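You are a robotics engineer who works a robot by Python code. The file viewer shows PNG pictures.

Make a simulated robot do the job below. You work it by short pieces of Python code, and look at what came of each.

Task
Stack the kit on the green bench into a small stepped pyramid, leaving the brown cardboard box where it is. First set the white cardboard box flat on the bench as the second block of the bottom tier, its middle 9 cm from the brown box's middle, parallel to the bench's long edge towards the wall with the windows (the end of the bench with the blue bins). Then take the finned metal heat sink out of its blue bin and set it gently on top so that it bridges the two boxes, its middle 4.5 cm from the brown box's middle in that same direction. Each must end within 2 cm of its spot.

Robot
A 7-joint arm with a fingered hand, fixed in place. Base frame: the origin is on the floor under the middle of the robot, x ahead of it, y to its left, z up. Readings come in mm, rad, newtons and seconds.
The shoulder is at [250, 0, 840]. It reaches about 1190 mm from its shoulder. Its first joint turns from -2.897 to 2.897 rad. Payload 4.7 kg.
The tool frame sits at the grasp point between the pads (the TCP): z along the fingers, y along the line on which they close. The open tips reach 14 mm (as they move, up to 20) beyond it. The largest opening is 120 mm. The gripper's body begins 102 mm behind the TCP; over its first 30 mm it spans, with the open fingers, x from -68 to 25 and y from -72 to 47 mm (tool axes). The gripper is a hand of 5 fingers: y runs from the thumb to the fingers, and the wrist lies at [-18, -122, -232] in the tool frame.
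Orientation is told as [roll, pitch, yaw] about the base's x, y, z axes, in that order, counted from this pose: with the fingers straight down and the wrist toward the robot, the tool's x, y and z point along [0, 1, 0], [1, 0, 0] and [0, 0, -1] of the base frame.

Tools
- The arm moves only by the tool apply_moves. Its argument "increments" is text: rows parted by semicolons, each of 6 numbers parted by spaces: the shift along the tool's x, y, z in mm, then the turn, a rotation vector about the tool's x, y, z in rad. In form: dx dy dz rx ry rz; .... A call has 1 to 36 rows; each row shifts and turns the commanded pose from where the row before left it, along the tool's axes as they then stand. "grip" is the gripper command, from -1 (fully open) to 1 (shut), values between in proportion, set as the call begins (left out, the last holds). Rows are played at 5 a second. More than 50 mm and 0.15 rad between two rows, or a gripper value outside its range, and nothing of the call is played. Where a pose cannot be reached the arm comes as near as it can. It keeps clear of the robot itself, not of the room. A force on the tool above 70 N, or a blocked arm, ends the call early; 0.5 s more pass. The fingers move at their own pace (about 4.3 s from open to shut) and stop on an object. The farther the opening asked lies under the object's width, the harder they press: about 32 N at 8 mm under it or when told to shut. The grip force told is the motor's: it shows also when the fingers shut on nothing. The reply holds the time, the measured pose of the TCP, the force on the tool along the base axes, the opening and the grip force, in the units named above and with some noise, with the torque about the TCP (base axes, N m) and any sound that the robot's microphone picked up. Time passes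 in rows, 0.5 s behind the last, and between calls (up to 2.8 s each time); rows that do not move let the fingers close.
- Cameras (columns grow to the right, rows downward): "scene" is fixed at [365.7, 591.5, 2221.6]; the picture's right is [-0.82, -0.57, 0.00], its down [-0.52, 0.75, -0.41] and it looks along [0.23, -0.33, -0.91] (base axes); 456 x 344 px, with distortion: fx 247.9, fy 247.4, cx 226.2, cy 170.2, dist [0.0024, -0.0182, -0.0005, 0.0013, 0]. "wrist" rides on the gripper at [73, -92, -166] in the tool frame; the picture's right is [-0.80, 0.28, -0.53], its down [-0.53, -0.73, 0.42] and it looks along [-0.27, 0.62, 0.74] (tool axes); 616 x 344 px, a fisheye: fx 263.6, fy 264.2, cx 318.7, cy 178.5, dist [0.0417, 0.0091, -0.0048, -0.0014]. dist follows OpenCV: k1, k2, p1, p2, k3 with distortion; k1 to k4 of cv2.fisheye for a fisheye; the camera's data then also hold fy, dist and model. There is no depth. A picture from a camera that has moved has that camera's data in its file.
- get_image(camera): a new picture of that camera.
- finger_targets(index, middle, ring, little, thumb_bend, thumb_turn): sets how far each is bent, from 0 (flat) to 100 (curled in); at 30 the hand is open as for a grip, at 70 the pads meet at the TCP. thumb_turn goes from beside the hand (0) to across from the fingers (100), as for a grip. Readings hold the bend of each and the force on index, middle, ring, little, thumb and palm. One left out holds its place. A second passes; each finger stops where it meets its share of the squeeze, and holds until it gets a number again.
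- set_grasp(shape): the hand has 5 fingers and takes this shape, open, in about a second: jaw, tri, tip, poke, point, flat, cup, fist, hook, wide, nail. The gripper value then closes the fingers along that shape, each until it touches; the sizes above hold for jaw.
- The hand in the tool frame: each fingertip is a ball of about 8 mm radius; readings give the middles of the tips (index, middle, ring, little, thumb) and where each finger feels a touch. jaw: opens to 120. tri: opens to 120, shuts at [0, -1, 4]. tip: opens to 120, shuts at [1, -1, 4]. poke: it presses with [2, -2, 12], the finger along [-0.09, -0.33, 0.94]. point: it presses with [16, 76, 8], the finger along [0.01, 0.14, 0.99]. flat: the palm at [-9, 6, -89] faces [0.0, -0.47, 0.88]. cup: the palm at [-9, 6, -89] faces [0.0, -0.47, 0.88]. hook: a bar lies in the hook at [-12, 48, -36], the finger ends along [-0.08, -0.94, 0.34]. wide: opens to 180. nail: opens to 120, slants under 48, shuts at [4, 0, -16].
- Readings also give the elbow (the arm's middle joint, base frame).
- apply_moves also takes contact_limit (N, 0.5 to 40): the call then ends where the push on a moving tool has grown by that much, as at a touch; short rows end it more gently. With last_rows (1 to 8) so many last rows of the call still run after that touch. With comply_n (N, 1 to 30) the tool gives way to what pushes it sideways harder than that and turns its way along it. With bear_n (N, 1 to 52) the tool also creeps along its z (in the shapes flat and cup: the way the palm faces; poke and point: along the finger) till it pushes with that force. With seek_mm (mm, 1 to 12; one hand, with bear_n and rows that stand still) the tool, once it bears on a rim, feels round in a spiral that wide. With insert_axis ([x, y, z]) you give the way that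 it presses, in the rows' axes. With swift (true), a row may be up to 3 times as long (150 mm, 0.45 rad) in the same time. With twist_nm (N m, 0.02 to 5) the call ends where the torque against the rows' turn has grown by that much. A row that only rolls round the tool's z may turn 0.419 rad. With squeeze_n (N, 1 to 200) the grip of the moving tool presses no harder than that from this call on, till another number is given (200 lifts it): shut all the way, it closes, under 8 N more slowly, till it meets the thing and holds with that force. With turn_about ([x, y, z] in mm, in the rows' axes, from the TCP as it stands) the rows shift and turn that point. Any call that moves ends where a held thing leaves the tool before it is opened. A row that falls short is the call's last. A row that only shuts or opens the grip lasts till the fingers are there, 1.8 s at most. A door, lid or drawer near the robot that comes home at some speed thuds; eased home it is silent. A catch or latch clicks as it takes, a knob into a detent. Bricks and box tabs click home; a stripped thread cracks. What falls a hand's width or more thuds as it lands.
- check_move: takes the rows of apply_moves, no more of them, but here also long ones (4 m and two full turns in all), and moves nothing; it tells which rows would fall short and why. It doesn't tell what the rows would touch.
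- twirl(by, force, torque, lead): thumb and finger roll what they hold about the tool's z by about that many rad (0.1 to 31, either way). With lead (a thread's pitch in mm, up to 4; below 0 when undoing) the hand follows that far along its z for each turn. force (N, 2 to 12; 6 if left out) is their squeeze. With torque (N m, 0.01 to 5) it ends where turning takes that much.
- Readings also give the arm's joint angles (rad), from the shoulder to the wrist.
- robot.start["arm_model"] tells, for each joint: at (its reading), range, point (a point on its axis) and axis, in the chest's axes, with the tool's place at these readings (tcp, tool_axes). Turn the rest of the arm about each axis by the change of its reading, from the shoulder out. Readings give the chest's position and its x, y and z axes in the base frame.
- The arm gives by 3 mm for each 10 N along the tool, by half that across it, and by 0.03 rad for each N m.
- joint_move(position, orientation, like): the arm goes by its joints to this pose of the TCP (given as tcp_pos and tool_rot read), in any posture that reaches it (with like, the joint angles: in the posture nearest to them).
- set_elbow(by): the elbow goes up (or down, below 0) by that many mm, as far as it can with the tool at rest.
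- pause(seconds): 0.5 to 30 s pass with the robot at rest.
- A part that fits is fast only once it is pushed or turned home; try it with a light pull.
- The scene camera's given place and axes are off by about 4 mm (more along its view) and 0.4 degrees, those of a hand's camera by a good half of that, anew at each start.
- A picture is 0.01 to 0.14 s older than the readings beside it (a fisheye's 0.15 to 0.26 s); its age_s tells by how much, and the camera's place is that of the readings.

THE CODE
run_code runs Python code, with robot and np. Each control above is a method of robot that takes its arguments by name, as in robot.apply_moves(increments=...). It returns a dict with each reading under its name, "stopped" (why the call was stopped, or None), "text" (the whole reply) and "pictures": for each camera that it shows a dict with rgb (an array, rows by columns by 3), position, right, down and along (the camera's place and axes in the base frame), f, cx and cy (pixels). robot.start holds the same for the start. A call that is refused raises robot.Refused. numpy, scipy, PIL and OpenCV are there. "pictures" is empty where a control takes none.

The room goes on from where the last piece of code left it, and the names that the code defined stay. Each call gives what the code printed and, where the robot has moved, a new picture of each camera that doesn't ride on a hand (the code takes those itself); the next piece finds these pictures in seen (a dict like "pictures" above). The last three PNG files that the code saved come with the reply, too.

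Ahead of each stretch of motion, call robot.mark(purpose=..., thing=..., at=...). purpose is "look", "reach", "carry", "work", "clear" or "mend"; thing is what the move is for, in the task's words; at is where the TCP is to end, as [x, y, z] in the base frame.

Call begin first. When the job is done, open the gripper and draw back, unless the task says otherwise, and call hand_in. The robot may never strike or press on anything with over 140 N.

Request:
begin()

```text
The code runs in /workdir/runs/start0.
time_s: 0.0
tcp_pos: [503.4, -51.4, 1079.8]
tool_rot: [0.0, 0.0, 0.0]
ft_force: [0.0, -0.4, 0.1]
moment: [-0.03, -0.01, -0.03]
gripper_width: 119.7
gripper_force: 0.0
shape: jaw
bend: [30.0, 30.0, 30.0, 30.0, 30.0, 97.0]
finger forces: [0.0, 0.0, 0.0, 0.0, 0.0, 0.1]
fingertips: [[7.4, 67.9, 3.7], [-12.9, 67.8, 5.1], [-33.0, 69.1, -0.2], [-49.9, 66.9, -21.6], [0.6, -68.9, 2.9]]
joint angles: [0.48, -0.754, 0.106, 2.147, 0.321, 1.075, -0.552]
elbow: [1.0, 130.7, 1239.3]
chest position: [250.0, -0.1, 839.7]
chest axes: [[1.0, 0.0, -0.0001], [0.0, 1.0, 0.0], [0.0001, 0.0, 1.0]]
at 0 s; pictures: scene
```

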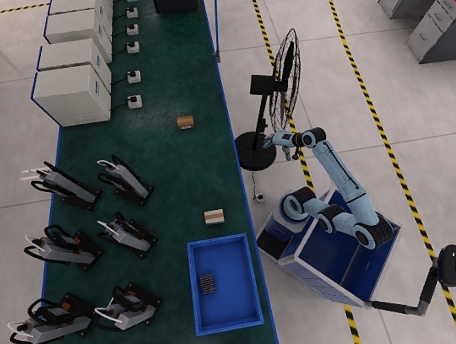

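```python
from PIL import Image
import cv2
print(robot.start.keys())
for k,v in robot.start.items():
    if k not in('pictures',): print(k,v)
p=robot.start['pictures']
for k in p: print(k,{a:b for a,b in p[k].items() if a!='rgb'})
s=robot.get_image(camera='scene'); w=robot.get_image(camera='wrist')
print(s.keys()); print(w['text'])
S=s['pictures']['scene'];W=w['pictures']['wrist']
print({a:b for a,b in W.items() if a!='rgb'})
Image.fromarray(S['rgb']).resize((456*3,344*3),Image.LANCZOS).save('s.png')
Image.fromarray(W['rgb']).resize((616*2,344*2),Image.LANCZOS).save('w.png')
```

```text
dict_keys(['stopped', 'text', 'time_s', 'tcp_pos', 'tool_rot', 'ft_force', 'moment', 'gripper_width', 'gripper_force', 'shape', 'bend', 'finger forces', 'fingertips', 'joint angles', 'elbow', 'chest position', 'chest axes', 'pictures', 'arm_model'])
stopped None
text time_s: 0.0
tcp_pos: [503.4, -51.4, 1079.8]
tool_rot: [0.0, 0.0, 0.0]
ft_force: [0.0, -0.4, 0.1]
moment: [-0.03, -0.01, -0.03]
gripper_width: 119.7
gripper_force: 0.0
shape: jaw
bend: [30.0, 30.0, 30.0, 30.0, 30.0, 97.0]
finger forces: [0.0, 0.0, 0.0, 0.0, 0.0, 0.1]
fingertips: [[7.4, 67.9, 3.7], [-12.9, 67.8, 5.1], [-33.0, 69.1, -0.2], [-49.9, 66.9, -21.6], [0.6, -68.9, 2.9]]
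joint angles: [0.48, -0.754, 0.106, 2.147, 0.321, 1.075, -0.552]
elbow: [1.0, 130.7, 1239.3]
chest position: [250.0, -0.1, 839.7]
chest axes: [[1.0, 0.0, -0.0001], [0.0, 1.0, 0.0], [0.0001, 0.0, 1.0]]
time_s 0.0
tcp_pos [503.4, -51.4, 1079.8]
tool_rot [0.0, 0.0, 0.0]
ft_force [0.0, -0.4, 0.1]
moment [-0.03, -0.01, -0.03]
gripper_width 119.7
gripper_force 0.0
shape jaw
bend [30.0, 30.0, 30.0, 30.0, 30.0, 97.0]
finger forces [0.0, 0.0, 0.0, 0.0, 0.0, 0.1]
fingertips [[7.4, 67.9, 3.7], [-12.9, 67.8, 5.1], [-33.0, 69.1, -0.2], [-49.9, 66.9, -21.6], [0.6, -68.9, 2.9]]
joint angles [0.48, -0.754, 0.106, 2.147, 0.321, 1.075, -0.552]
elbow [1.0, 130.7, 1239.3]
chest position [250.0, -0.1, 839.7]
chest axes [[1.0, 0.0, -0.0001], [0.0, 1.0, 0.0], [0.0001, 0.0, 1.0]]
arm_model {'at': [0.48031, -0.75363, 0.10629, 2.14693, 0.32166, 1.0753, -0.55135], 'range': [[-2.86234, 2.86234], [-1.46608, 2.05949], [-0.45379, 1.65806], [0.03491, 2.56563], [-2.86234, 2.86234], [-2.00713, 2.00713], [-3.00197, 3.00197]], 'point': [[0.0, 0.0, -159.9], [-0.1, 0.0, 0.1], [-148.0, 77.1, 177.9], [-248.3, 129.3, 398.0], [-128.6, 66.9, 450.2], [131.5, -68.6, 471.2], [173.6, -68.6, 415.3]], 'axis': [[0.0001, 0.0, -1.0], [0.4621, 0.8868, 0.0001], [0.4621, 0.8868, 0.0001], [0.4621, 0.8868, 0.0001], [0.8846, -0.4609, 0.0712], [0.4184, 0.8518, 0.3153], [0.6019, 0.0, -0.7986]], 'slides': [False, False, False, False, False, False, False], 'tcp': [253.9, -50.7, 238.9], 'tool_axes': [[0.0001, 1.0, 0.0], [1.0, -0.0001, 0.0001], [0.0001, 0.0, -1.0]]}
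scene {'position': array([ 365.7,  591.5, 2221.6]), 'right': array([-0.8212, -0.5707,  0.    ]), 'down': array([-0.5216,  0.7506, -0.4057]), 'along': array([ 0.2315, -0.3331, -0.914 ]), 'f': 247.9, 'cx': 226.2, 'cy': 170.2, 'fy': 247.4, 'dist': array([ 0.0024, -0.0182, -0.0005,  0.0013,  0.    ]), 'model': 'radial', 'age_s': 0.072}
wrist {'position': array([ 413.8,   22.7, 1244.7]), 'right': array([ 0.2781, -0.8041,  0.5254]), 'down': array([-0.7324, -0.5315, -0.4257]), 'along': array([ 0.6215, -0.2664, -0.7367]), 'f': 263.6, 'cx': 318.7, 'cy': 178.5, 'fy': 264.2, 'dist': array([ 0.0417,  0.0091, -0.0048, -0.0014]), 'model': 'fisheye', 'age_s': 0.188}
dict_keys(['stopped', 'text', 'taken', 'pictures'])
taken
{'position': array([ 413.8,   22.7, 1244.7]), 'right': array([ 0.2781, -0.8041,  0.5254]), 'down': array([-0.7324, -0.5315, -0.4257]), 'along': array([ 0.6215, -0.2664, -0.7367]), 'f': 263.6, 'cx': 318.7, 'cy': 178.5, 'fy': 264.2, 'dist': array([ 0.0417,  0.0091, -0.0048, -0.0014]), 'model': 'fisheye', 'age_s': 0.188}
at 0 s; pictures: s.png, w.png
```

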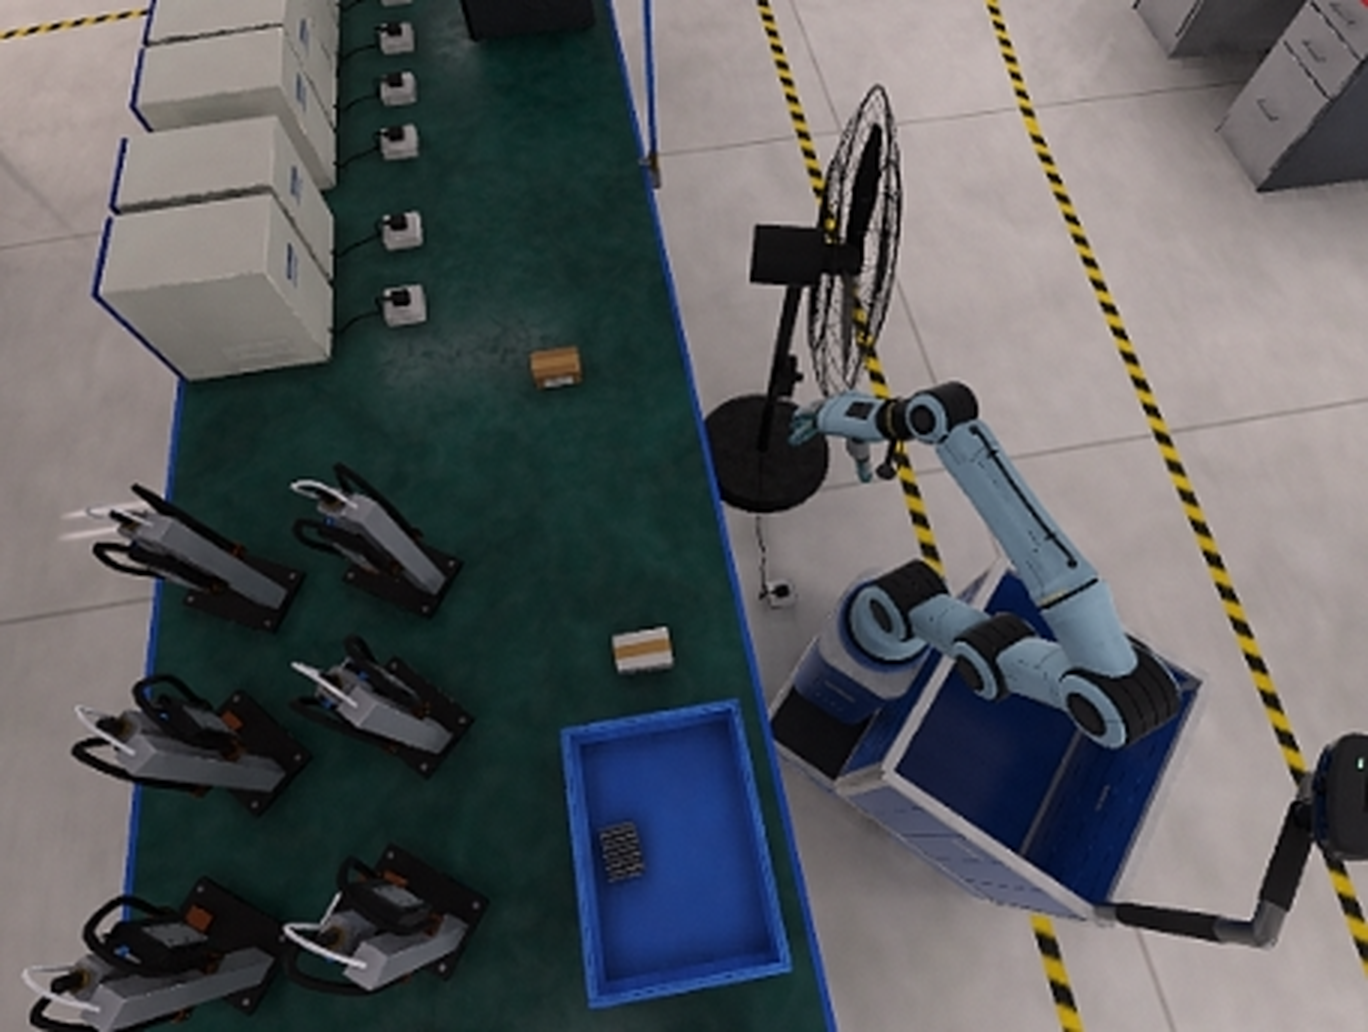

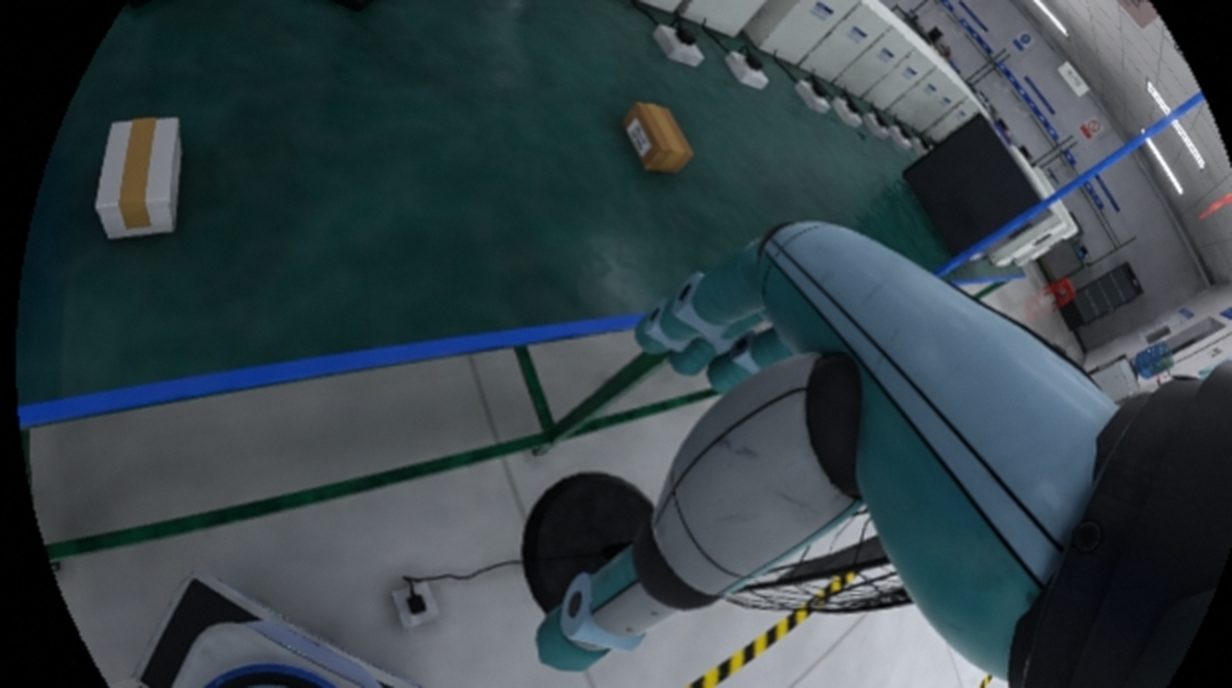

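```python
from PIL import ImageDraw
from scipy.spatial.transform import Rotation as Rot
from scipy.optimize import least_squares
np.set_printoptions(precision=3,suppress=True)
def camR(c):
    R=np.array([c['right'],c['down'],c['along']],float)
    u,s,vt=np.linalg.svd(R); return u@vt
def K(c): return np.array([[c['f'],0,c['cx']],[0,c['fy'],c['cy']],[0,0,1.]])
def proj(c,P):
    P=np.atleast_2d(np.array(P,float)); Q=(P-c['position'])@camR(c).T
    if c['model']=='fisheye':
        r=np.hypot(Q[:,0],Q[:,1])+1e-12; th=np.arctan2(r,Q[:,2]); k=c['dist']
        td=th*(1+k[0]*th**2+k[1]*th**4+k[2]*th**6+k[3]*th**8)
        return np.stack([c['cx']+c['f']*td*Q[:,0]/r,c['cy']+c['fy']*td*Q[:,1]/r],1)
    return cv2.projectPoints(Q,np.zeros(3),np.zeros(3),K(c),np.array(c['dist'],float))[0][:,0]
def ray(c,uv):
    uv=np.array(uv,float)
    if c['model']=='fisheye':
        x=(uv[0]-c['cx'])/c['f'];y=(uv[1]-c['cy'])/c['fy'];td=np.hypot(x,y)+1e-12;th=td;k=c['dist']
        for i in range(30): th=td/(1+k[0]*th**2+k[1]*th**4+k[2]*th**6+k[3]*th**8)
        d=np.array([np.sin(th)*x/td,np.sin(th)*y/td,np.cos(th)])
    else:
        q=cv2.undistortPoints(uv.reshape(1,1,2),K(c),np.array(c['dist'],float))[0,0]; d=np.array([q[0],q[1],1]);d/=np.linalg.norm(d)
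    return d@camR(c)
def onz(c,uv,z):
    d=ray(c,uv);return c['position']+d*(z-c['position'][2])/d[2]
def tri(obs):
    A=np.zeros((3,3));b=np.zeros(3)
    for c,uv in obs:
        d=ray(c,uv);M=np.eye(3)-np.outer(d,d);A+=M;b+=M@c['position']
    P=np.linalg.solve(A,b);return P,[np.round(proj(c,P)[0]-uv,1) for c,uv in obs]
def grab(cam,n=6):
    ps=[robot.get_image(camera=cam)['pictures'][cam] for i in range(n)]
    c=dict(ps[-1]);c['rgb']=np.mean([q['rgb'] for q in ps],0).round().astype(np.uint8)
    for k in('position','right','down','along'): c[k]=np.mean([q[k] for q in ps],0)
    return c
def crop(c,x0,y0,x1,y1,s,gamma=1,lines=None,pts=None,step=10):
    a=c['rgb'][y0:y1,x0:x1]
    a=(255*(a/255.)**gamma).astype(np.uint8)
    im=Image.fromarray(a).resize((a.shape[1]*s,a.shape[0]*s),Image.BICUBIC);d=ImageDraw.Draw(im)
    T=lambda u:((u[0]-x0+.5)*s,(u[1]-y0+.5)*s)
    for x in range(-(-x0//step)*step,x1,step):
        X=T((x,0))[0];d.line([(X,0),(X,6)],fill='yellow');d.text((X+2,6),str(x),fill='yellow')
    for y in range(-(-y0//step)*step,y1,step):
        Y=T((0,y))[1];d.line([(0,Y),(6,Y)],fill='yellow');d.text((8,Y-4),str(y),fill='yellow')
    for (A,B) in (lines or []):
        u=proj(c,np.linspace(A,B,8));d.line([T(q) for q in u],fill='red')
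    for P in (pts if pts is not None else []):
        X,Y=T(proj(c,P)[0]);d.ellipse([X-3,Y-3,X+3,Y+3],outline='magenta')
    return im
def side(ims,name):
    w=sum(i.width for i in ims);h=max(i.height for i in ims);o=Image.new('RGB',(w,h));x=0
    for i in ims:o.paste(i,(x,0));x+=i.width
    o.save(name)
S0=grab('scene',10);W0=grab('wrist',10)
side([crop(S0,195,198,235,238,16),crop(W0,35,48,105,128,9)],'a.png')
side([crop(S0,165,103,205,143,16),crop(W0,300,40,360,100,11)],'b.png')
side([crop(S0,180,225,275,344,7,.7),crop(S0,190,265,225,305,18,.6)],'c.png')
```

```text
at 0 s; pictures: a.png, b.png, c.png
```

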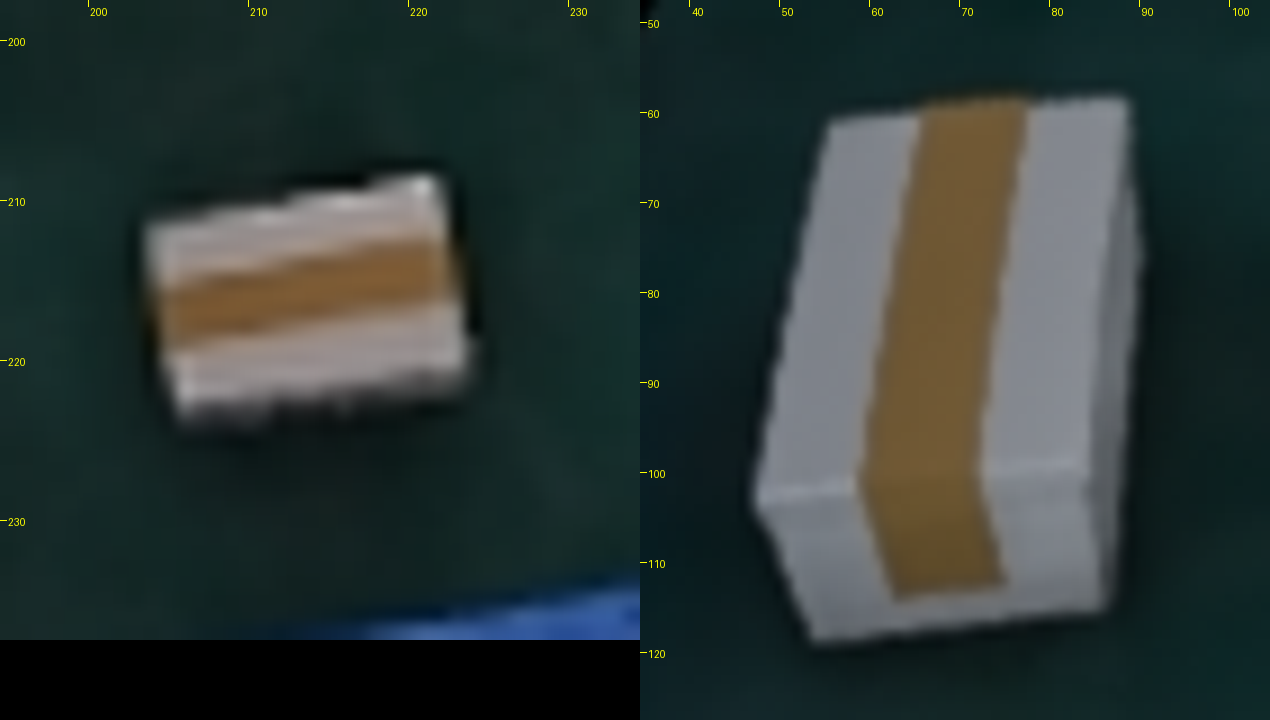

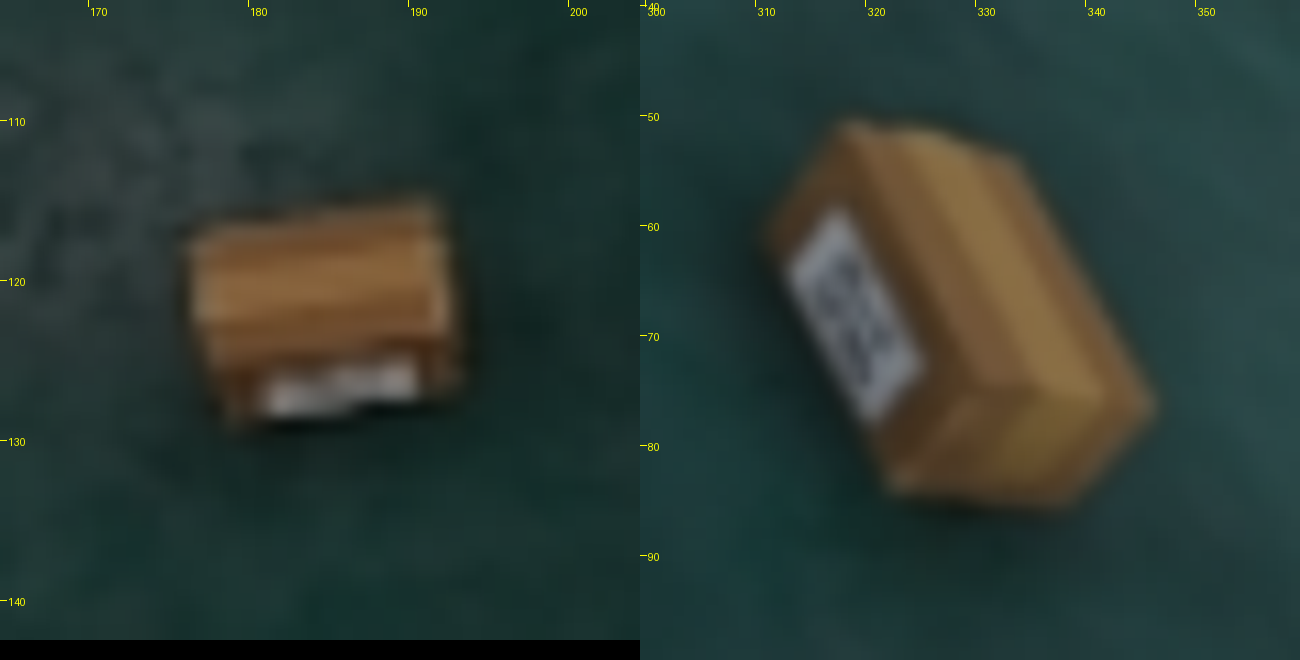

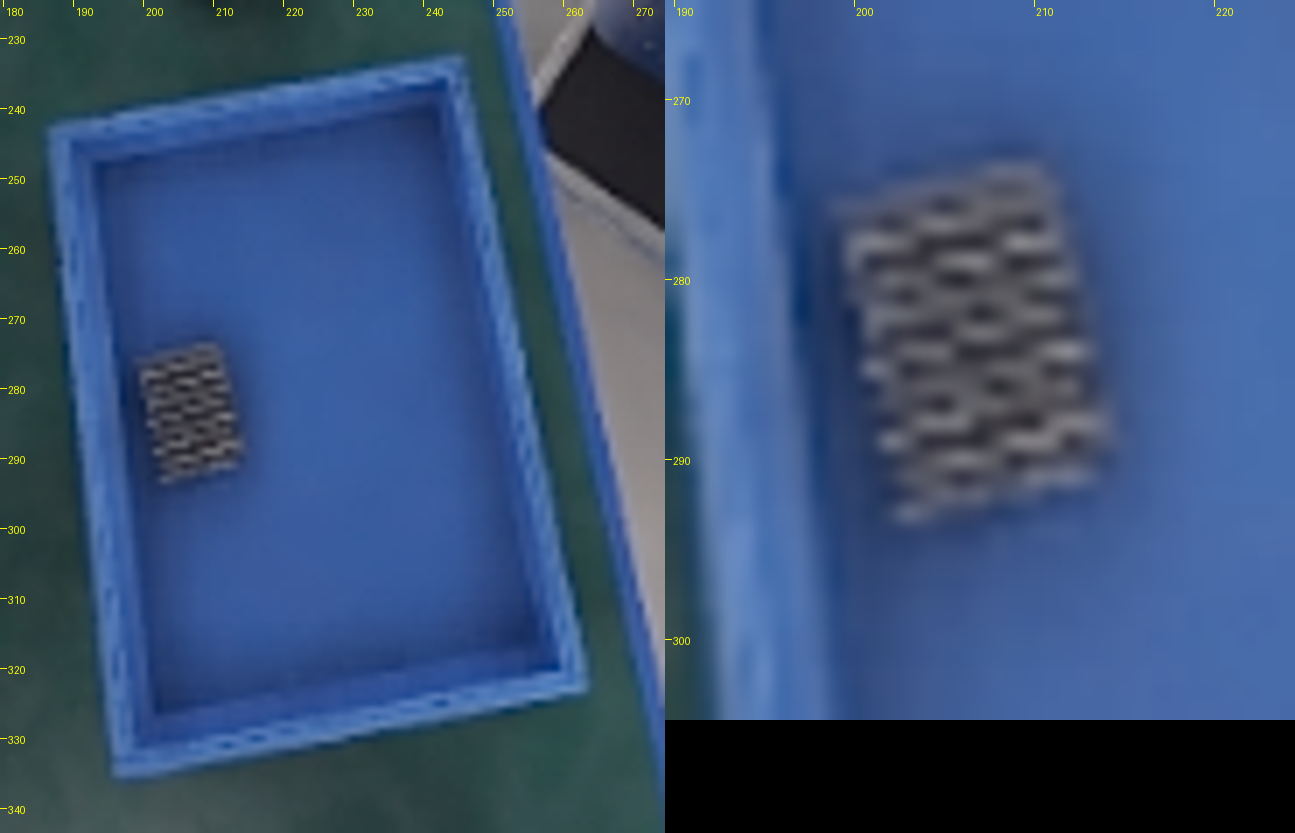

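```python
def corner(b,key):
    # b: x,y,z0,yaw,L,Wd,H ; key=(su,sv,top): u = far (+), v = left(+)
    u=np.array([np.cos(b[3]),np.sin(b[3]),0]);v=np.array([-u[1],u[0],0])
    return np.array([b[0],b[1],b[2]])+key[0]*u*b[4]/2+key[1]*v*b[5]/2+np.array([0,0,key[2]*b[6]])
def edges(b):
    E=[]
    for t in(0,1):
        q=[(1,1),(1,-1),(-1,-1),(-1,1)]
        for i in range(4):E.append((corner(b,q[i]+(t,)),corner(b,q[(i+1)%4]+(t,))))
    for k in q:E.append((corner(b,k+(0,)),corner(b,k+(1,))))
    return E
def fitbox(obs,b0):
    f=lambda b:np.concatenate([(proj(c,corner(b,k))[0]-uv) for c,k,uv in obs])
    r=least_squares(f,b0);return r.x,np.sqrt(np.mean(r.fun**2))
ow=[(W0,(1,1,1),(55.5,60.8)),(W0,(1,-1,1),(88.6,58)),(W0,(-1,1,1),(47.3,102.5)),(W0,(-1,-1,1),(84.3,99)),(W0,(-1,1,0),(53.7,119)),(W0,(-1,-1,0),(86.5,115)),(W0,(1,-1,0),(90.5,75)),
(S0,(1,-1,1),(203.5,211.5)),(S0,(-1,-1,1),(222,208.3)),(S0,(-1,1,1),(223.8,220.6)),(S0,(1,1,1),(205.6,223.6))]
ob=[(W0,(1,1,1),(318,50.3)),(W0,(1,-1,1),(334,53.7)),(W0,(-1,-1,1),(346.7,76.7)),(W0,(-1,1,1),(330.5,75)),(W0,(-1,1,0),(322,84)),(W0,(-1,-1,0),(338.5,85.7)),(W0,(1,1,0),(310.3,60.7)),
(S0,(1,-1,1),(176,116.7)),(S0,(-1,-1,1),(191.7,114.8)),(S0,(-1,1,1),(192.8,123)),(S0,(1,1,1),(177.2,125.2)),(S0,(1,1,0),(178.5,129.2)),(S0,(-1,1,0),(193.3,126.8))]
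bw,e=fitbox(ow,[600,350,800,.7,100,70,50]);print(bw,e)
bb,e=fitbox(ob,[1100,-100,800,.7,100,70,50]);print(bb,e)
side([crop(S0,190,0,290,172,6,.8),crop(S0,210,172,310,344,6,.8)],'a.png')
crop(W0,0,140,330,230,4).save('b.png')
```

```text
[606.78  366.04  831.48    0.785  98.19   63.884  42.79 ] 0.3693803942499001
[1133.634  -27.332  824.404    0.776   98.559   64.708   44.146] 1.116930228736516
at 0 s; pictures: a.png, b.png
```

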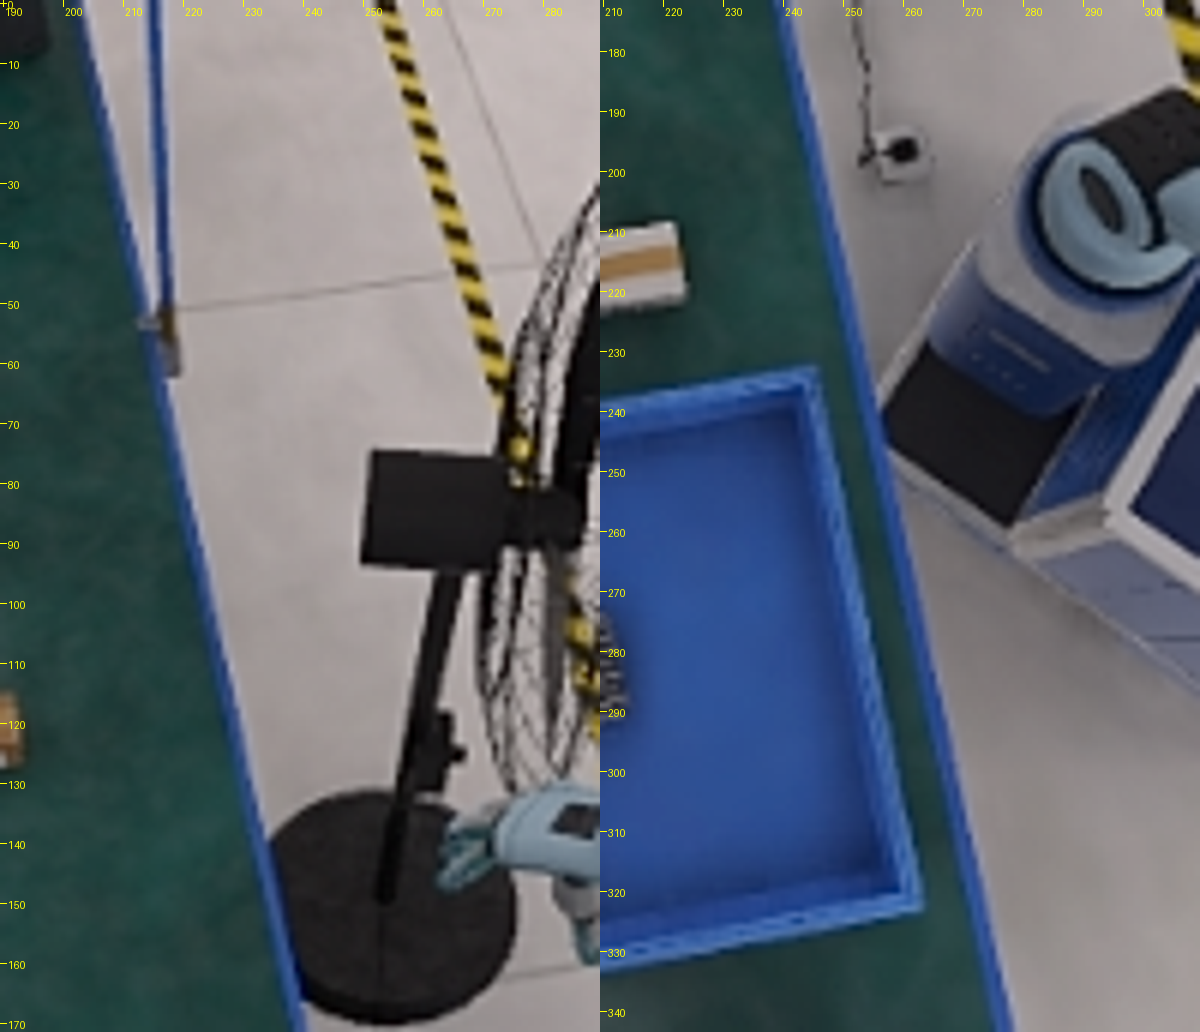

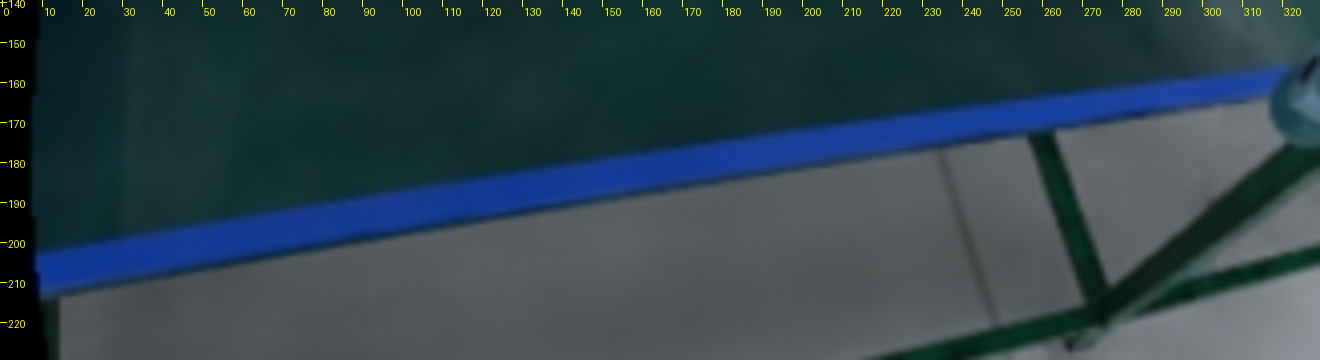

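```python
a=S0['rgb'].astype(float);bl=a[...,2]-a[...,1]
P=[]
for y in list(range(5,45,5))+list(range(70,225,8))+list(range(330,344,4)):
    xg=int(203+(y/344)*74);xs=np.arange(xg-5,xg+6);wt=np.clip(bl[y,xs]-15,0,None)
    P.append(onz(S0,((wt*xs).sum()/wt.sum(),y),830))
P=np.array(P);m=P.mean(0);d=np.linalg.svd(P-m)[2][0];print(m,d,np.degrees(np.arctan2(d[1],d[0])))
Pw=np.array([onz(W0,uv,830) for uv in[(10,202.5),(100,186.5),(200,171.5),(320,155.5)]]);print(Pw);d2=Pw[0]-Pw[-1];print(np.degrees(np.arctan2(d2[1],d2[0])))
U=np.array([1,1,0])/2**.5;V=np.array([-1,1,0])/2**.5;Z=np.array([0,0,1.])
uv=lambda P:np.array([P@U,P@V,P[2]]).round(1)
print('edge',uv(m),[uv(q) for q in Pw])
print('white',uv(bw[:3]),'brown',uv(bb[:3]))
for z in(880,910,950):print('rim',z,[uv(onz(S0,q,z)) for q in[(186.5,242.5),(245.7,232.3),(263.3,323),(195.8,335.7)]])
print('floor',[uv(onz(S0,q,835)) for q in[(193,248.5),(241.5,239.5),(256,316),(201.5,326.5)]])
for z in(850,870):print('hs',z,[uv(onz(S0,q,z)) for q in[(198.8,275.5),(210.8,273.2),(214.3,291.2),(202,293.7)]])
print('jig base',[uv(onz(S0,q,840)) for q in[(154,187),(143,205),(157,239),(143,259),(163,301),(147,326)]])
print('socket',uv(onz(S0,(142,107),835)))
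print('fan base',uv(onz(S0,(255,150),30)),onz(S0,(255,150),30))
for z in (1000,1100,1200,1300): print(onz(S0,(265,85),z),onz(S0,(277,132),z))
```

```text
[ 906.768 -219.155  830.   ] [-0.704  0.71  -0.   ] 134.7884561824366
[[ 400.545  307.378  830.   ]
 [ 510.645  198.579  830.   ]
 [ 630.007   79.435  830.   ]
 [ 822.444 -110.587  830.   ]]
135.26840971049052
edge [ 486.2 -796.1  830. ] [array([500.6, -65.9, 830. ]), array([ 501.5, -220.7,  830. ]), array([ 501.7, -389.3,  830. ]), array([ 503.4, -659.8,  830. ])]
white [ 687.9 -170.2  831.5] brown [ 782.3 -820.9  824.4]
rim 880 [array([850.1, -54.1, 880. ]), array([533.5, -51. , 880. ]), array([540.2, 371.8, 880. ]), array([856.2, 366.7, 880. ])]
rim 910 [array([846.2, -49.3, 910. ]), array([536.7, -46.3, 910. ]), array([543.2, 367.1, 910. ]), array([852.2, 362.1, 910. ])]
rim 950 [array([841.1, -43. , 950. ]), array([541., -40., 950.]), array([547.3, 360.7, 950. ]), array([846.9, 355.9, 950. ])]
floor [array([825.1, -24. , 835. ]), array([559.3, -24.3, 835. ]), array([563.5, 343.9, 835. ]), array([830.4, 341. , 835. ])]
hs 850 [array([811. , 114.8, 850. ]), array([749.1, 114.8, 850. ]), array([744.7, 200. , 850. ]), array([806.6, 200.4, 850. ])]
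hs 870 [array([809. , 115.4, 870. ]), array([748. , 115.4, 870. ]), array([743.7, 199.4, 870. ]), array([804.7, 199.8, 870. ])]
jig base [array([1008.6, -412.2,  840. ]), array([1077.7, -312.8,  840. ]), array([1011.1, -107.1,  840. ]), array([1090.8,  -16.7,  840. ]), array([1002.3,  199.3,  840. ]), array([1086.6,  293.3,  840. ])]
socket [ 1055.9 -1020.    835. ]
fan base [ 180.9 -965.1   30. ] [ 810.377 -554.486   30.   ]
[ 811.618 -481.94  1000.   ] [ 572.15  -220.145 1000.   ]
[ 775.115 -394.069 1100.   ] [ 555.25  -153.704 1100.   ]
[ 738.613 -306.197 1200.   ] [ 538.35   -87.263 1200.   ]
[ 702.11  -218.325 1300.   ] [ 521.45   -20.821 1300.   ]
at 0 s; pictures: none, as the robot has not moved
```

```python
from scipy.spatial.transform import Slerp
R0=np.array([[0,1,0],[1,0,0],[0,0,-1.]]).T
def Rrpy(r): return Rot.from_euler('xyz',r).as_matrix()@R0
def Ryaw(deg): return Rrpy([0,0,np.radians(deg)])
def B(u,v,z): return u*U+v*V+z*Z
cmd={'p':np.array(robot.start['tcp_pos']),'R':Rrpy(robot.start['tool_rot'])}
def to_rows(poses,p=None,R=None):
    p=cmd['p'] if p is None else p;R=cmd['R'] if R is None else R;rows=[]
    for q,Q in poses:
        rows.append(np.r_[R.T@(q-p),Rot.from_matrix(R.T@Q).as_rotvec()]);p,R=q,Q
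    return rows
def txt(rows): return '; '.join(' '.join(f'{x:.2f}' for x in r[:3])+' '+' '.join(f'{x:.5f}' for x in r[3:]) for r in rows)
def path(pts,R1=None,vmax=40,wmax=.12,blend=50,rspan=(0,1),p=None,R=None,nmin=2):
    p=cmd['p'] if p is None else p;R=cmd['R'] if R is None else R;R1=R if R1 is None else R1
    P=[p]+[np.array(q,float) for q in pts];D=[P[0]]
    for i in range(1,len(P)-1):
        a,b=P[i-1]-P[i],P[i+1]-P[i];la,lb=np.linalg.norm(a),np.linalg.norm(b)
        A=P[i]+a/la*min(blend,la*(.7 if i==1 else .5));C=P[i]+b/lb*min(blend,lb*(.7 if i==len(P)-2 else .5))
        for t in np.linspace(0,1,15):D.append((1-t)**2*A+2*t*(1-t)*P[i]+t*t*C)
    D.append(P[-1]);D=np.array(D);s=np.r_[0,np.cumsum(np.linalg.norm(np.diff(D,axis=0),axis=1))];L=max(s[-1],1e-6)
    rv=Rot.from_matrix(R.T@R1).as_rotvec()
    for n in range(nmin,80):
        k=np.arange(n)+.5;w=np.minimum(1,np.minimum(k,n-k)/2.5);f=np.cumsum(w)/w.sum()
        g=np.clip((f-rspan[0])/(rspan[1]-rspan[0]),0,1)
        if np.diff(np.r_[0,f]).max()*L<=vmax and np.diff(np.r_[0,g]).max()*np.linalg.norm(rv)<=wmax:break
    return [(np.array([np.interp(a*L,s,D[:,j]) for j in range(3)]),R@Rot.from_rotvec(rv*b).as_matrix()) for a,b in zip(f,g)]
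def show(r):
    print('stopped',r['stopped'],'| uvz',uv(np.array(r['tcp_pos'])));print('\n'.join(l for l in r['text'].split('\n') if not l.startswith('chest')))
def go(poses,**kw):
    global last
    r=robot.apply_moves(increments=txt(to_rows(poses)),**kw);last=r
    if r['stopped']: cmd['p']=np.array(r['tcp_pos']);cmd['R']=poses[-1][1]
    else: cmd['p'],cmd['R']=poses[-1]
    show(r);return r
def chk(keys):
    return robot.check_move(increments=txt(to_rows(keys)))['text']
keys=[(B(688,-162,960),Ryaw(45)),(B(688,-162,857),Ryaw(45)),(B(688,-162,940),Ryaw(45)),(B(782,-723,940),Ryaw(45)),(B(782,-723,857),Ryaw(45)),(B(782,-723,1000),Ryaw(45)),
(B(780,157,1020),Ryaw(-45)),(B(780,157,855),Ryaw(-45)),(B(780,157,1020),Ryaw(-45)),(B(785,-776,980),Ryaw(-45)),(B(785,-776,895),Ryaw(-45))]
print(chk(keys))
am=robot.start['arm_model'];CH=np.array(robot.start['chest position'])
def fk(q):
    T=np.eye(4);pts=[]
    for i in range(7):
        a=np.array(am['axis'][i]);a=a/np.linalg.norm(a);c=np.array(am['point'][i]);pts.append((T@np.r_[c,1])[:3]+CH)
        M=np.eye(4);M[:3,:3]=Rot.from_rotvec(a*(q[i]-am['at'][i])).as_matrix();M[:3,3]=c-M[:3,:3]@c;T=T@M
    return (T@np.r_[am['tcp'],1])[:3]+CH,T[:3,:3]@np.array(am['tool_axes']).T,np.array(pts)
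rg=np.array(am['range'])
def ik(p,R,q0):
    def f(q):
        a,b,_=fk(q);return np.r_[a-p,300*Rot.from_matrix(R.T@b).as_rotvec(),2*(q-q0)]
    r=least_squares(f,np.clip(q0,rg[:,0]+1e-3,rg[:,1]-1e-3),bounds=(rg[:,0],rg[:,1]));return r.x,np.linalg.norm(r.fun[:6])
q=np.array(am['at']);p,R=cmd['p'],cmd['R']
for k in keys:
    for a,b in path([k[0]],k[1],p=p,R=R,vmax=80,wmax=.3): q,e=ik(a,b,q)
    p,R=k;print(uv(p),q,round(e,2),fk(q)[2][3].round())
```

```text
every row is in reach
fingertips at the last pose, as now bent (base frame): [[1157.0, -36.0, 890.0], [1143.0, -50.0, 889.0], [1130.0, -65.0, 894.0], [1116.0, -76.0, 916.0], [1056.0, 56.0, 891.0]]
[ 688. -162.  960.] [-0.778 -0.297  0.302  1.953  0.009  0.537 -0.014] 0.0 [ 230.  -19. 1316.]
[ 688. -162.  857.] [-0.778 -0.267  0.419  2.049  0.016  0.296 -0.022] 0.0 [ 260.   10. 1309.]
[ 688. -162.  940.] [-0.778 -0.296  0.327  1.974  0.01   0.492 -0.015] 0.0 [ 235.  -15. 1315.]
[ 782. -723.  940.] [ 0.077  0.51   0.198  1.048  0.57   1.01  -1.079] 0.0 [ 559.  -24. 1210.]
[ 782. -723.  857.] [ 0.077  0.507  0.281  1.126  0.635  0.88  -1.189] 0.0 [ 570.  -25. 1195.]
[ 782. -723. 1000.] [ 0.077  0.533  0.135  0.959  0.533  1.119 -1.002] 0.01 [ 558.  -24. 1215.]
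[ 780.  157. 1020.] [-1.447  0.534  0.141  0.905 -0.534  1.943  2.132] 0.0 [ 288.  307. 1213.]
[780. 157. 855.] [-1.447  0.492  0.315  1.106 -0.496  1.651  2.301] 0.0 [ 289.  318. 1192.]
[ 780.  157. 1020.] [-1.447  0.533  0.143  0.903 -0.534  1.943  2.132] 0.0 [ 288.  307. 1213.]
[ 785. -776.  980.] [-0.106  0.569  0.154  0.916 -0.546  1.124  1.037] 0.0 [ 573.   34. 1200.]
[ 785. -776.  895.] [-0.106  0.542  0.248  1.023 -0.6    0.978  1.145] 0.0 [ 577.   35. 1190.]
at 0 s; pictures: scene
```

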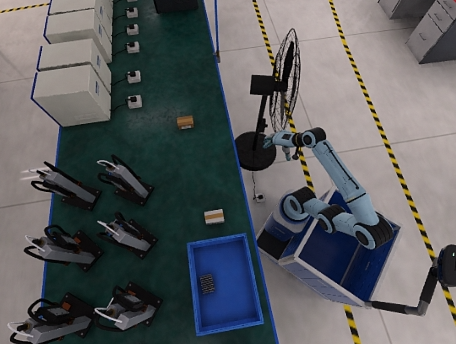

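```python
robot.mark(purpose='reach',thing='white cardboard box',at=list(B(688,-162,857).round(1)))
go(path([B(688,-162,1010),B(688,-162,930)],Ryaw(45),vmax=45,blend=70,rspan=(0,.85)))
W1=grab('wrist',8);W1=grab('wrist',6)
crop(W1,0,0,616,344,2,.8,lines=edges(bw)+edges(bb),step=50).save('a.png')
```

```text
stopped None | uvz [ 690.7 -161.9  930.1]
time_s: 3.5
tcp_pos: [602.9, 373.9, 930.1]
tool_rot: [-0.001, -0.001, 0.783]
ft_force: [-0.2, 0.1, -0.1]
moment: [0.02, -0.02, 0.03]
gripper_width: 119.7
gripper_force: 0.1
shape: jaw
bend: [30.0, 30.0, 30.0, 30.0, 30.0, 97.0]
finger forces: [0.0, 0.1, 0.0, 0.1, 0.0, 0.0]
fingertips: [[7.4, 67.9, 3.7], [-12.9, 67.8, 5.1], [-33.0, 69.1, -0.2], [-49.9, 66.9, -21.6], [0.6, -68.9, 2.9]]
joint angles: [-0.778, -0.295, 0.346, 1.977, 0.007, 0.466, -0.01]
elbow: [240.4, -10.3, 1313.1]
joints allow a turn about the tool's z of: [0.0, 0.0]
at 4 s; pictures: scene, a.png
```

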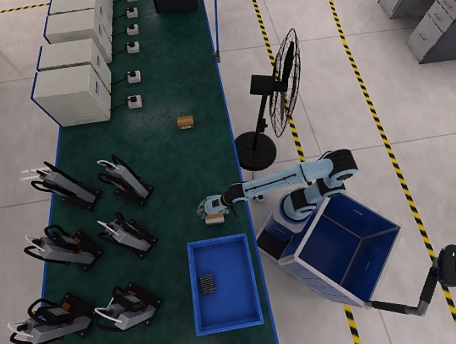

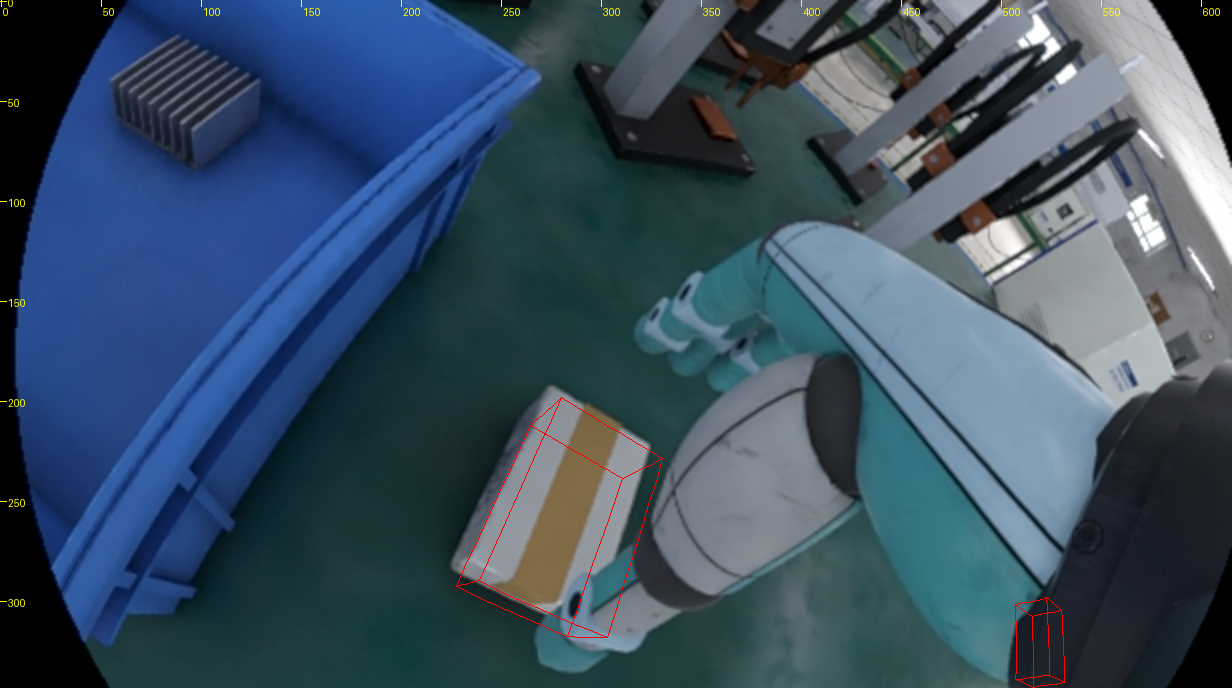

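```python
crop(W1,215,180,340,315,8,.8).save('a.png')
crop(W1,45,5,140,95,11,.6).save('b.png')
print(W1['position'],uv(W1['position']),camR(W1)@cmd['R'])
print(camR(W0)@R0, R0.T@(W0['position']-robot.start['tcp_pos']), cmd['R'].T@(W1['position']-last['tcp_pos']))
```

```text
[ 486.7  361.5 1095.4] [ 599.8  -88.5 1095.4] [[-0.804  0.277 -0.526]
 [-0.531 -0.733  0.425]
 [-0.268  0.621  0.737]]
[[-0.804  0.278 -0.525]
 [-0.531 -0.732  0.426]
 [-0.266  0.622  0.737]] [  74.1  -89.6 -164.9] [  73.398  -90.934 -165.3  ]
at 4 s; pictures: a.png, b.png
```

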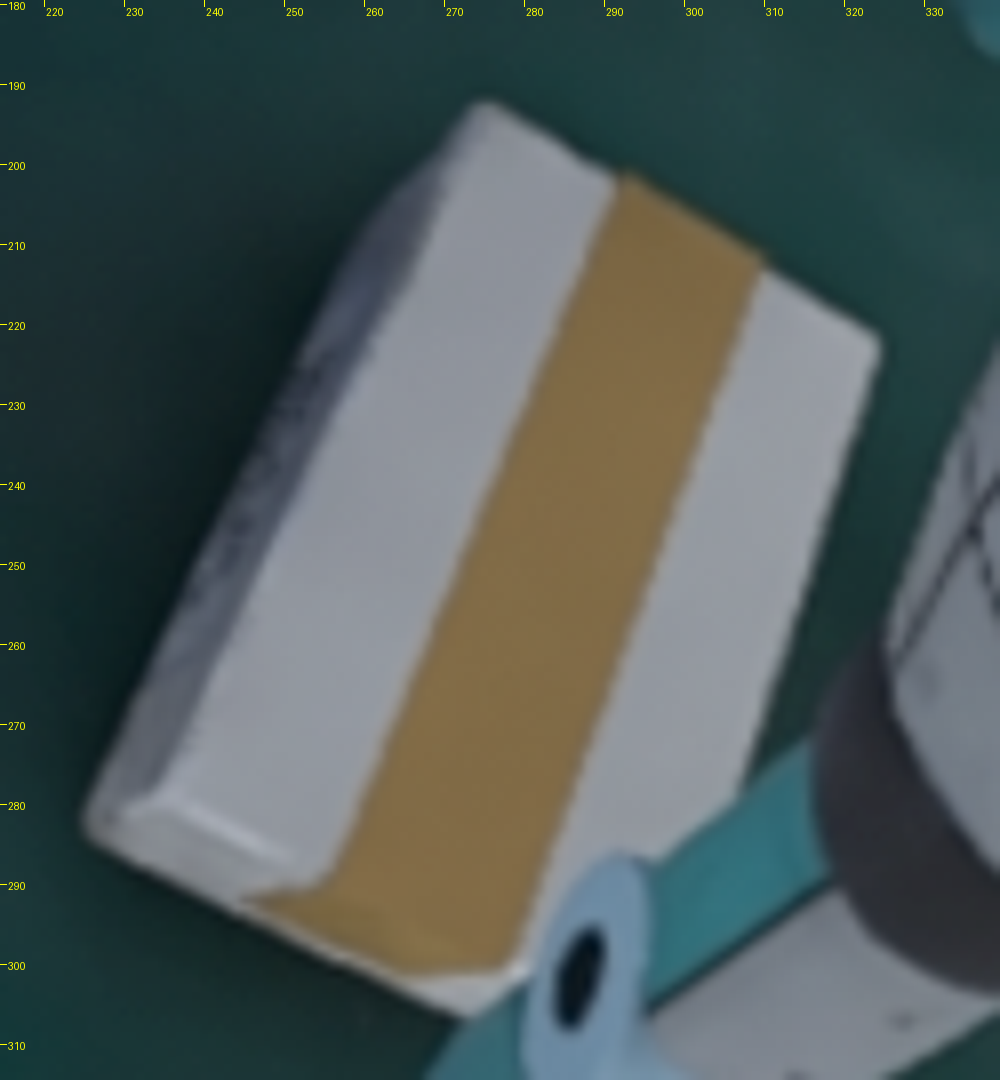

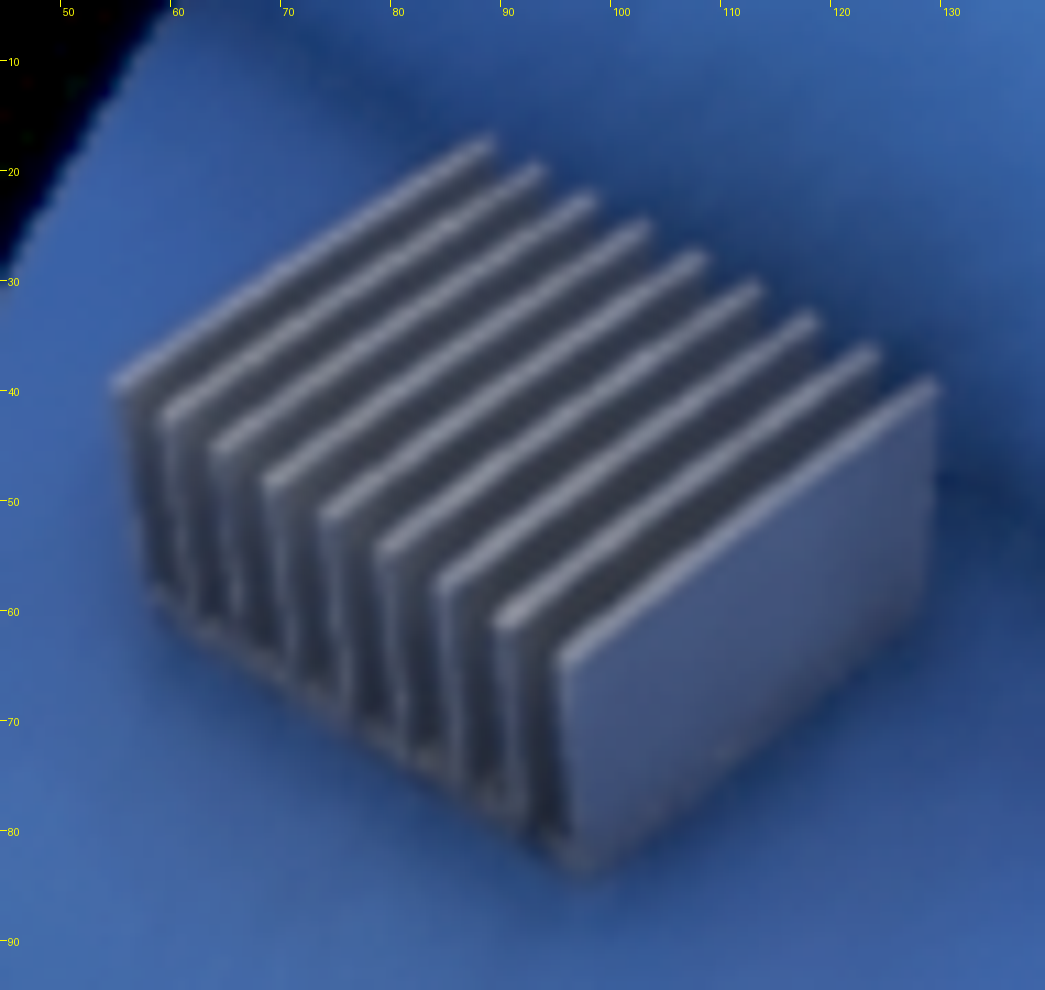

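```python
ow+= [(W1,(1,1,1),(274.7,191.3)),(W1,(1,-1,1),(325.3,221.7)),(W1,(-1,1,1),(234.3,278.3)),(W1,(-1,1,0),(224.3,283.5)),(W1,(1,1,0),(260.7,206))]
oh=[(W1,(1,1,1),(88.8,16.7)),(W1,(1,-1,1),(130,39.3)),(W1,(-1,-1,1),(95.7,65)),(W1,(-1,1,1),(54.5,39)),(W1,(-1,1,0),(58,60)),(W1,(-1,-1,0),(97.3,85)),(W1,(1,-1,0),(128.3,59.7)),
(S0,(1,-1,1),(198.8,275.5)),(S0,(-1,-1,1),(210.8,273.2)),(S0,(-1,1,1),(214.3,291.2)),(S0,(1,1,1),(202,293.7))]
def adj(c,x):
    x=x[:6] if c['model']=='fisheye' else x[6:12]
    R=camR(c);d=dict(c);d['position']=c['position']+x[:3]@R;R2=Rot.from_rotvec(x[3:]).as_matrix()@R
    d['right'],d['down'],d['along']=R2;return d
sig=np.array([2,2,3,.004,.004,.004,4,4,7,.007,.007,.007])
def BA(objs,extra=None):
    def f(x):
        r=[x[:12]/sig];bs=x[12:].reshape(-1,7)
        for (o,_),b in zip(objs,bs):
            for c,k,q in o:r.append((proj(adj(c,x),corner(b,k))[0]-q)/(.8 if c['model']=='fisheye' else .5))
        if extra:r.append(extra(bs))
        return np.concatenate(r)
    r=least_squares(f,np.r_[np.zeros(12),np.concatenate([b for _,b in objs])],x_scale='jac')
    sd=np.sqrt(np.diag(np.linalg.inv(r.jac.T@r.jac)))
    print('rms',np.sqrt(np.mean(r.fun**2)),'cal',r.x[:12]/sig)
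    for b,s in zip(r.x[12:].reshape(-1,7),sd[12:].reshape(-1,7)):print(uv(b[:3]),round(np.degrees(b[3]),1),b[4:],'sd',s.round(1))
    return r.x[:12],r.x[12:].reshape(-1,7)
cal,(bw,bb,bh)=BA([(ow,bw),(ob,bb),(oh,np.r_[B(777,157,835),.785,60,85,35])],lambda bs:[(bs[0,2]-bs[1,2])/.5])
Wc=adj(W1,cal);tips=[np.array(last['tcp_pos'])+Rrpy(last['tool_rot'])@np.array(t) for t in last['fingertips']]
crop(Wc,0,0,616,344,2,.8,lines=edges(bw)+edges(bh),pts=tips,step=50).save('a.png')
Sc=adj(S0,cal)
P,e=tri([(Sc,(186.5,242.5)),(Wc,(270.5,37))]);print('rim corner',uv(P),e)
```

```text
rms 0.47576110286188217 cal [ 0.603  0.403 -0.06  -0.14  -0.501  0.339 -0.404  0.197  0.516  0.684
  0.957  0.5  ]
[ 698.7 -168.1  817.5] 45.2 [100.919  66.36   44.336] sd [3.1 1.8 4.3 0.  1.1 0.9 1.3]
[ 791.2 -831.   817.5] 44.7 [100.9    66.846  43.912] sd [6.9 3.7 4.3 0.  1.9 2.2 1.9]
[785.6 162.9 824.5] 48.3 [60.443 80.854 34.243] sd [2.4 3.1 4.  0.  1.  1.2 1.1]
rim corner [850.5 -37.9 947.3] [array([0., 0.]), array([0.1, 0. ])]
at 4 s; pictures: a.png
```

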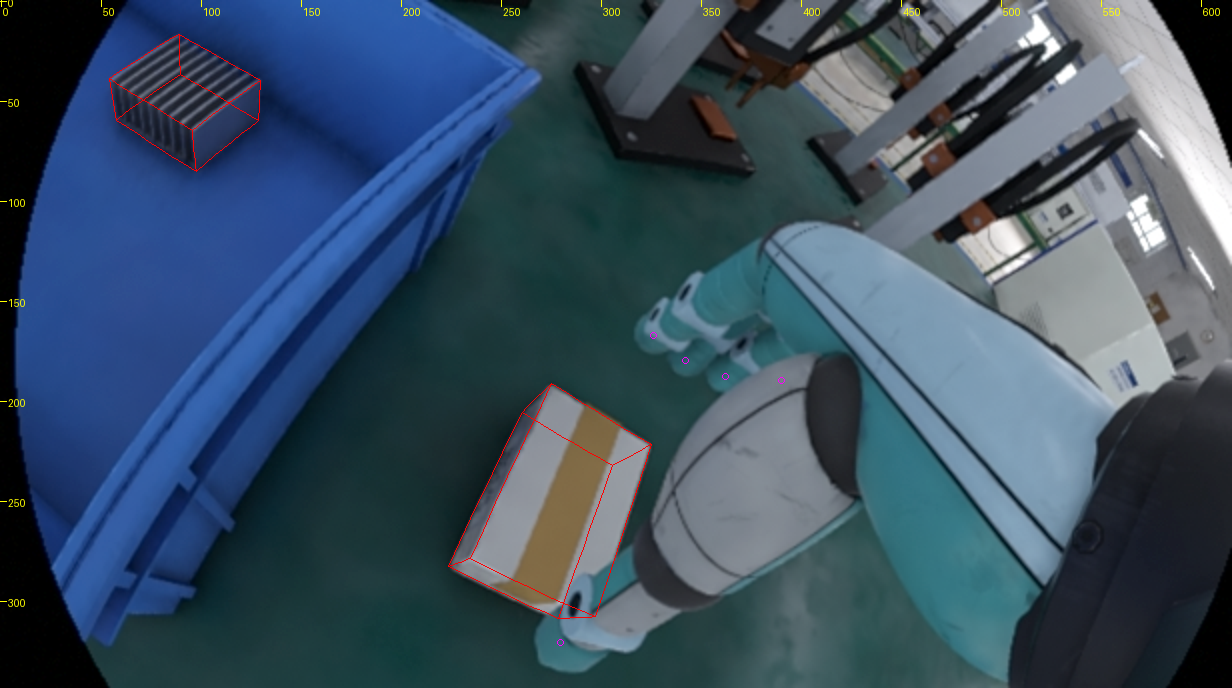

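```python
robot.mark(purpose='reach',thing='white cardboard box',at=list(B(698.5,-159,848).round(1)))
go(path([B(696.5,-159,884)],vmax=20))
W2=grab('wrist',4);W2=grab('wrist',6)
Wc=adj(W2,cal)
crop(Wc,200,140,360,310,6,.8,lines=edges(bw)).save('a.png')
crop(W2,200,140,360,310,6,.8).save('b.png')
```

```text
stopped None | uvz [ 697.9 -159.5  883.5]
time_s: 4.8
tcp_pos: [606.3, 380.7, 883.5]
tool_rot: [-0.001, 0.001, 0.783]
ft_force: [-0.4, 0.1, 0.5]
moment: [-0.01, 0.0, -0.02]
gripper_width: 119.7
gripper_force: 0.0
shape: jaw
bend: [30.0, 30.0, 30.0, 30.0, 30.0, 97.0]
finger forces: [0.1, 0.0, 0.0, 0.0, 0.0, 0.1]
fingertips: [[7.4, 67.9, 3.7], [-12.9, 67.8, 5.1], [-33.0, 69.1, -0.2], [-49.9, 66.9, -21.6], [0.6, -68.9, 2.9]]
joint angles: [-0.785, -0.265, 0.398, 2.005, -0.007, 0.358, 0.009]
elbow: [255.1, 4.6, 1309.4]
joints allow a turn about the tool's z of: [0.0, 0.0]
at 5 s; pictures: scene, a.png, b.png
```

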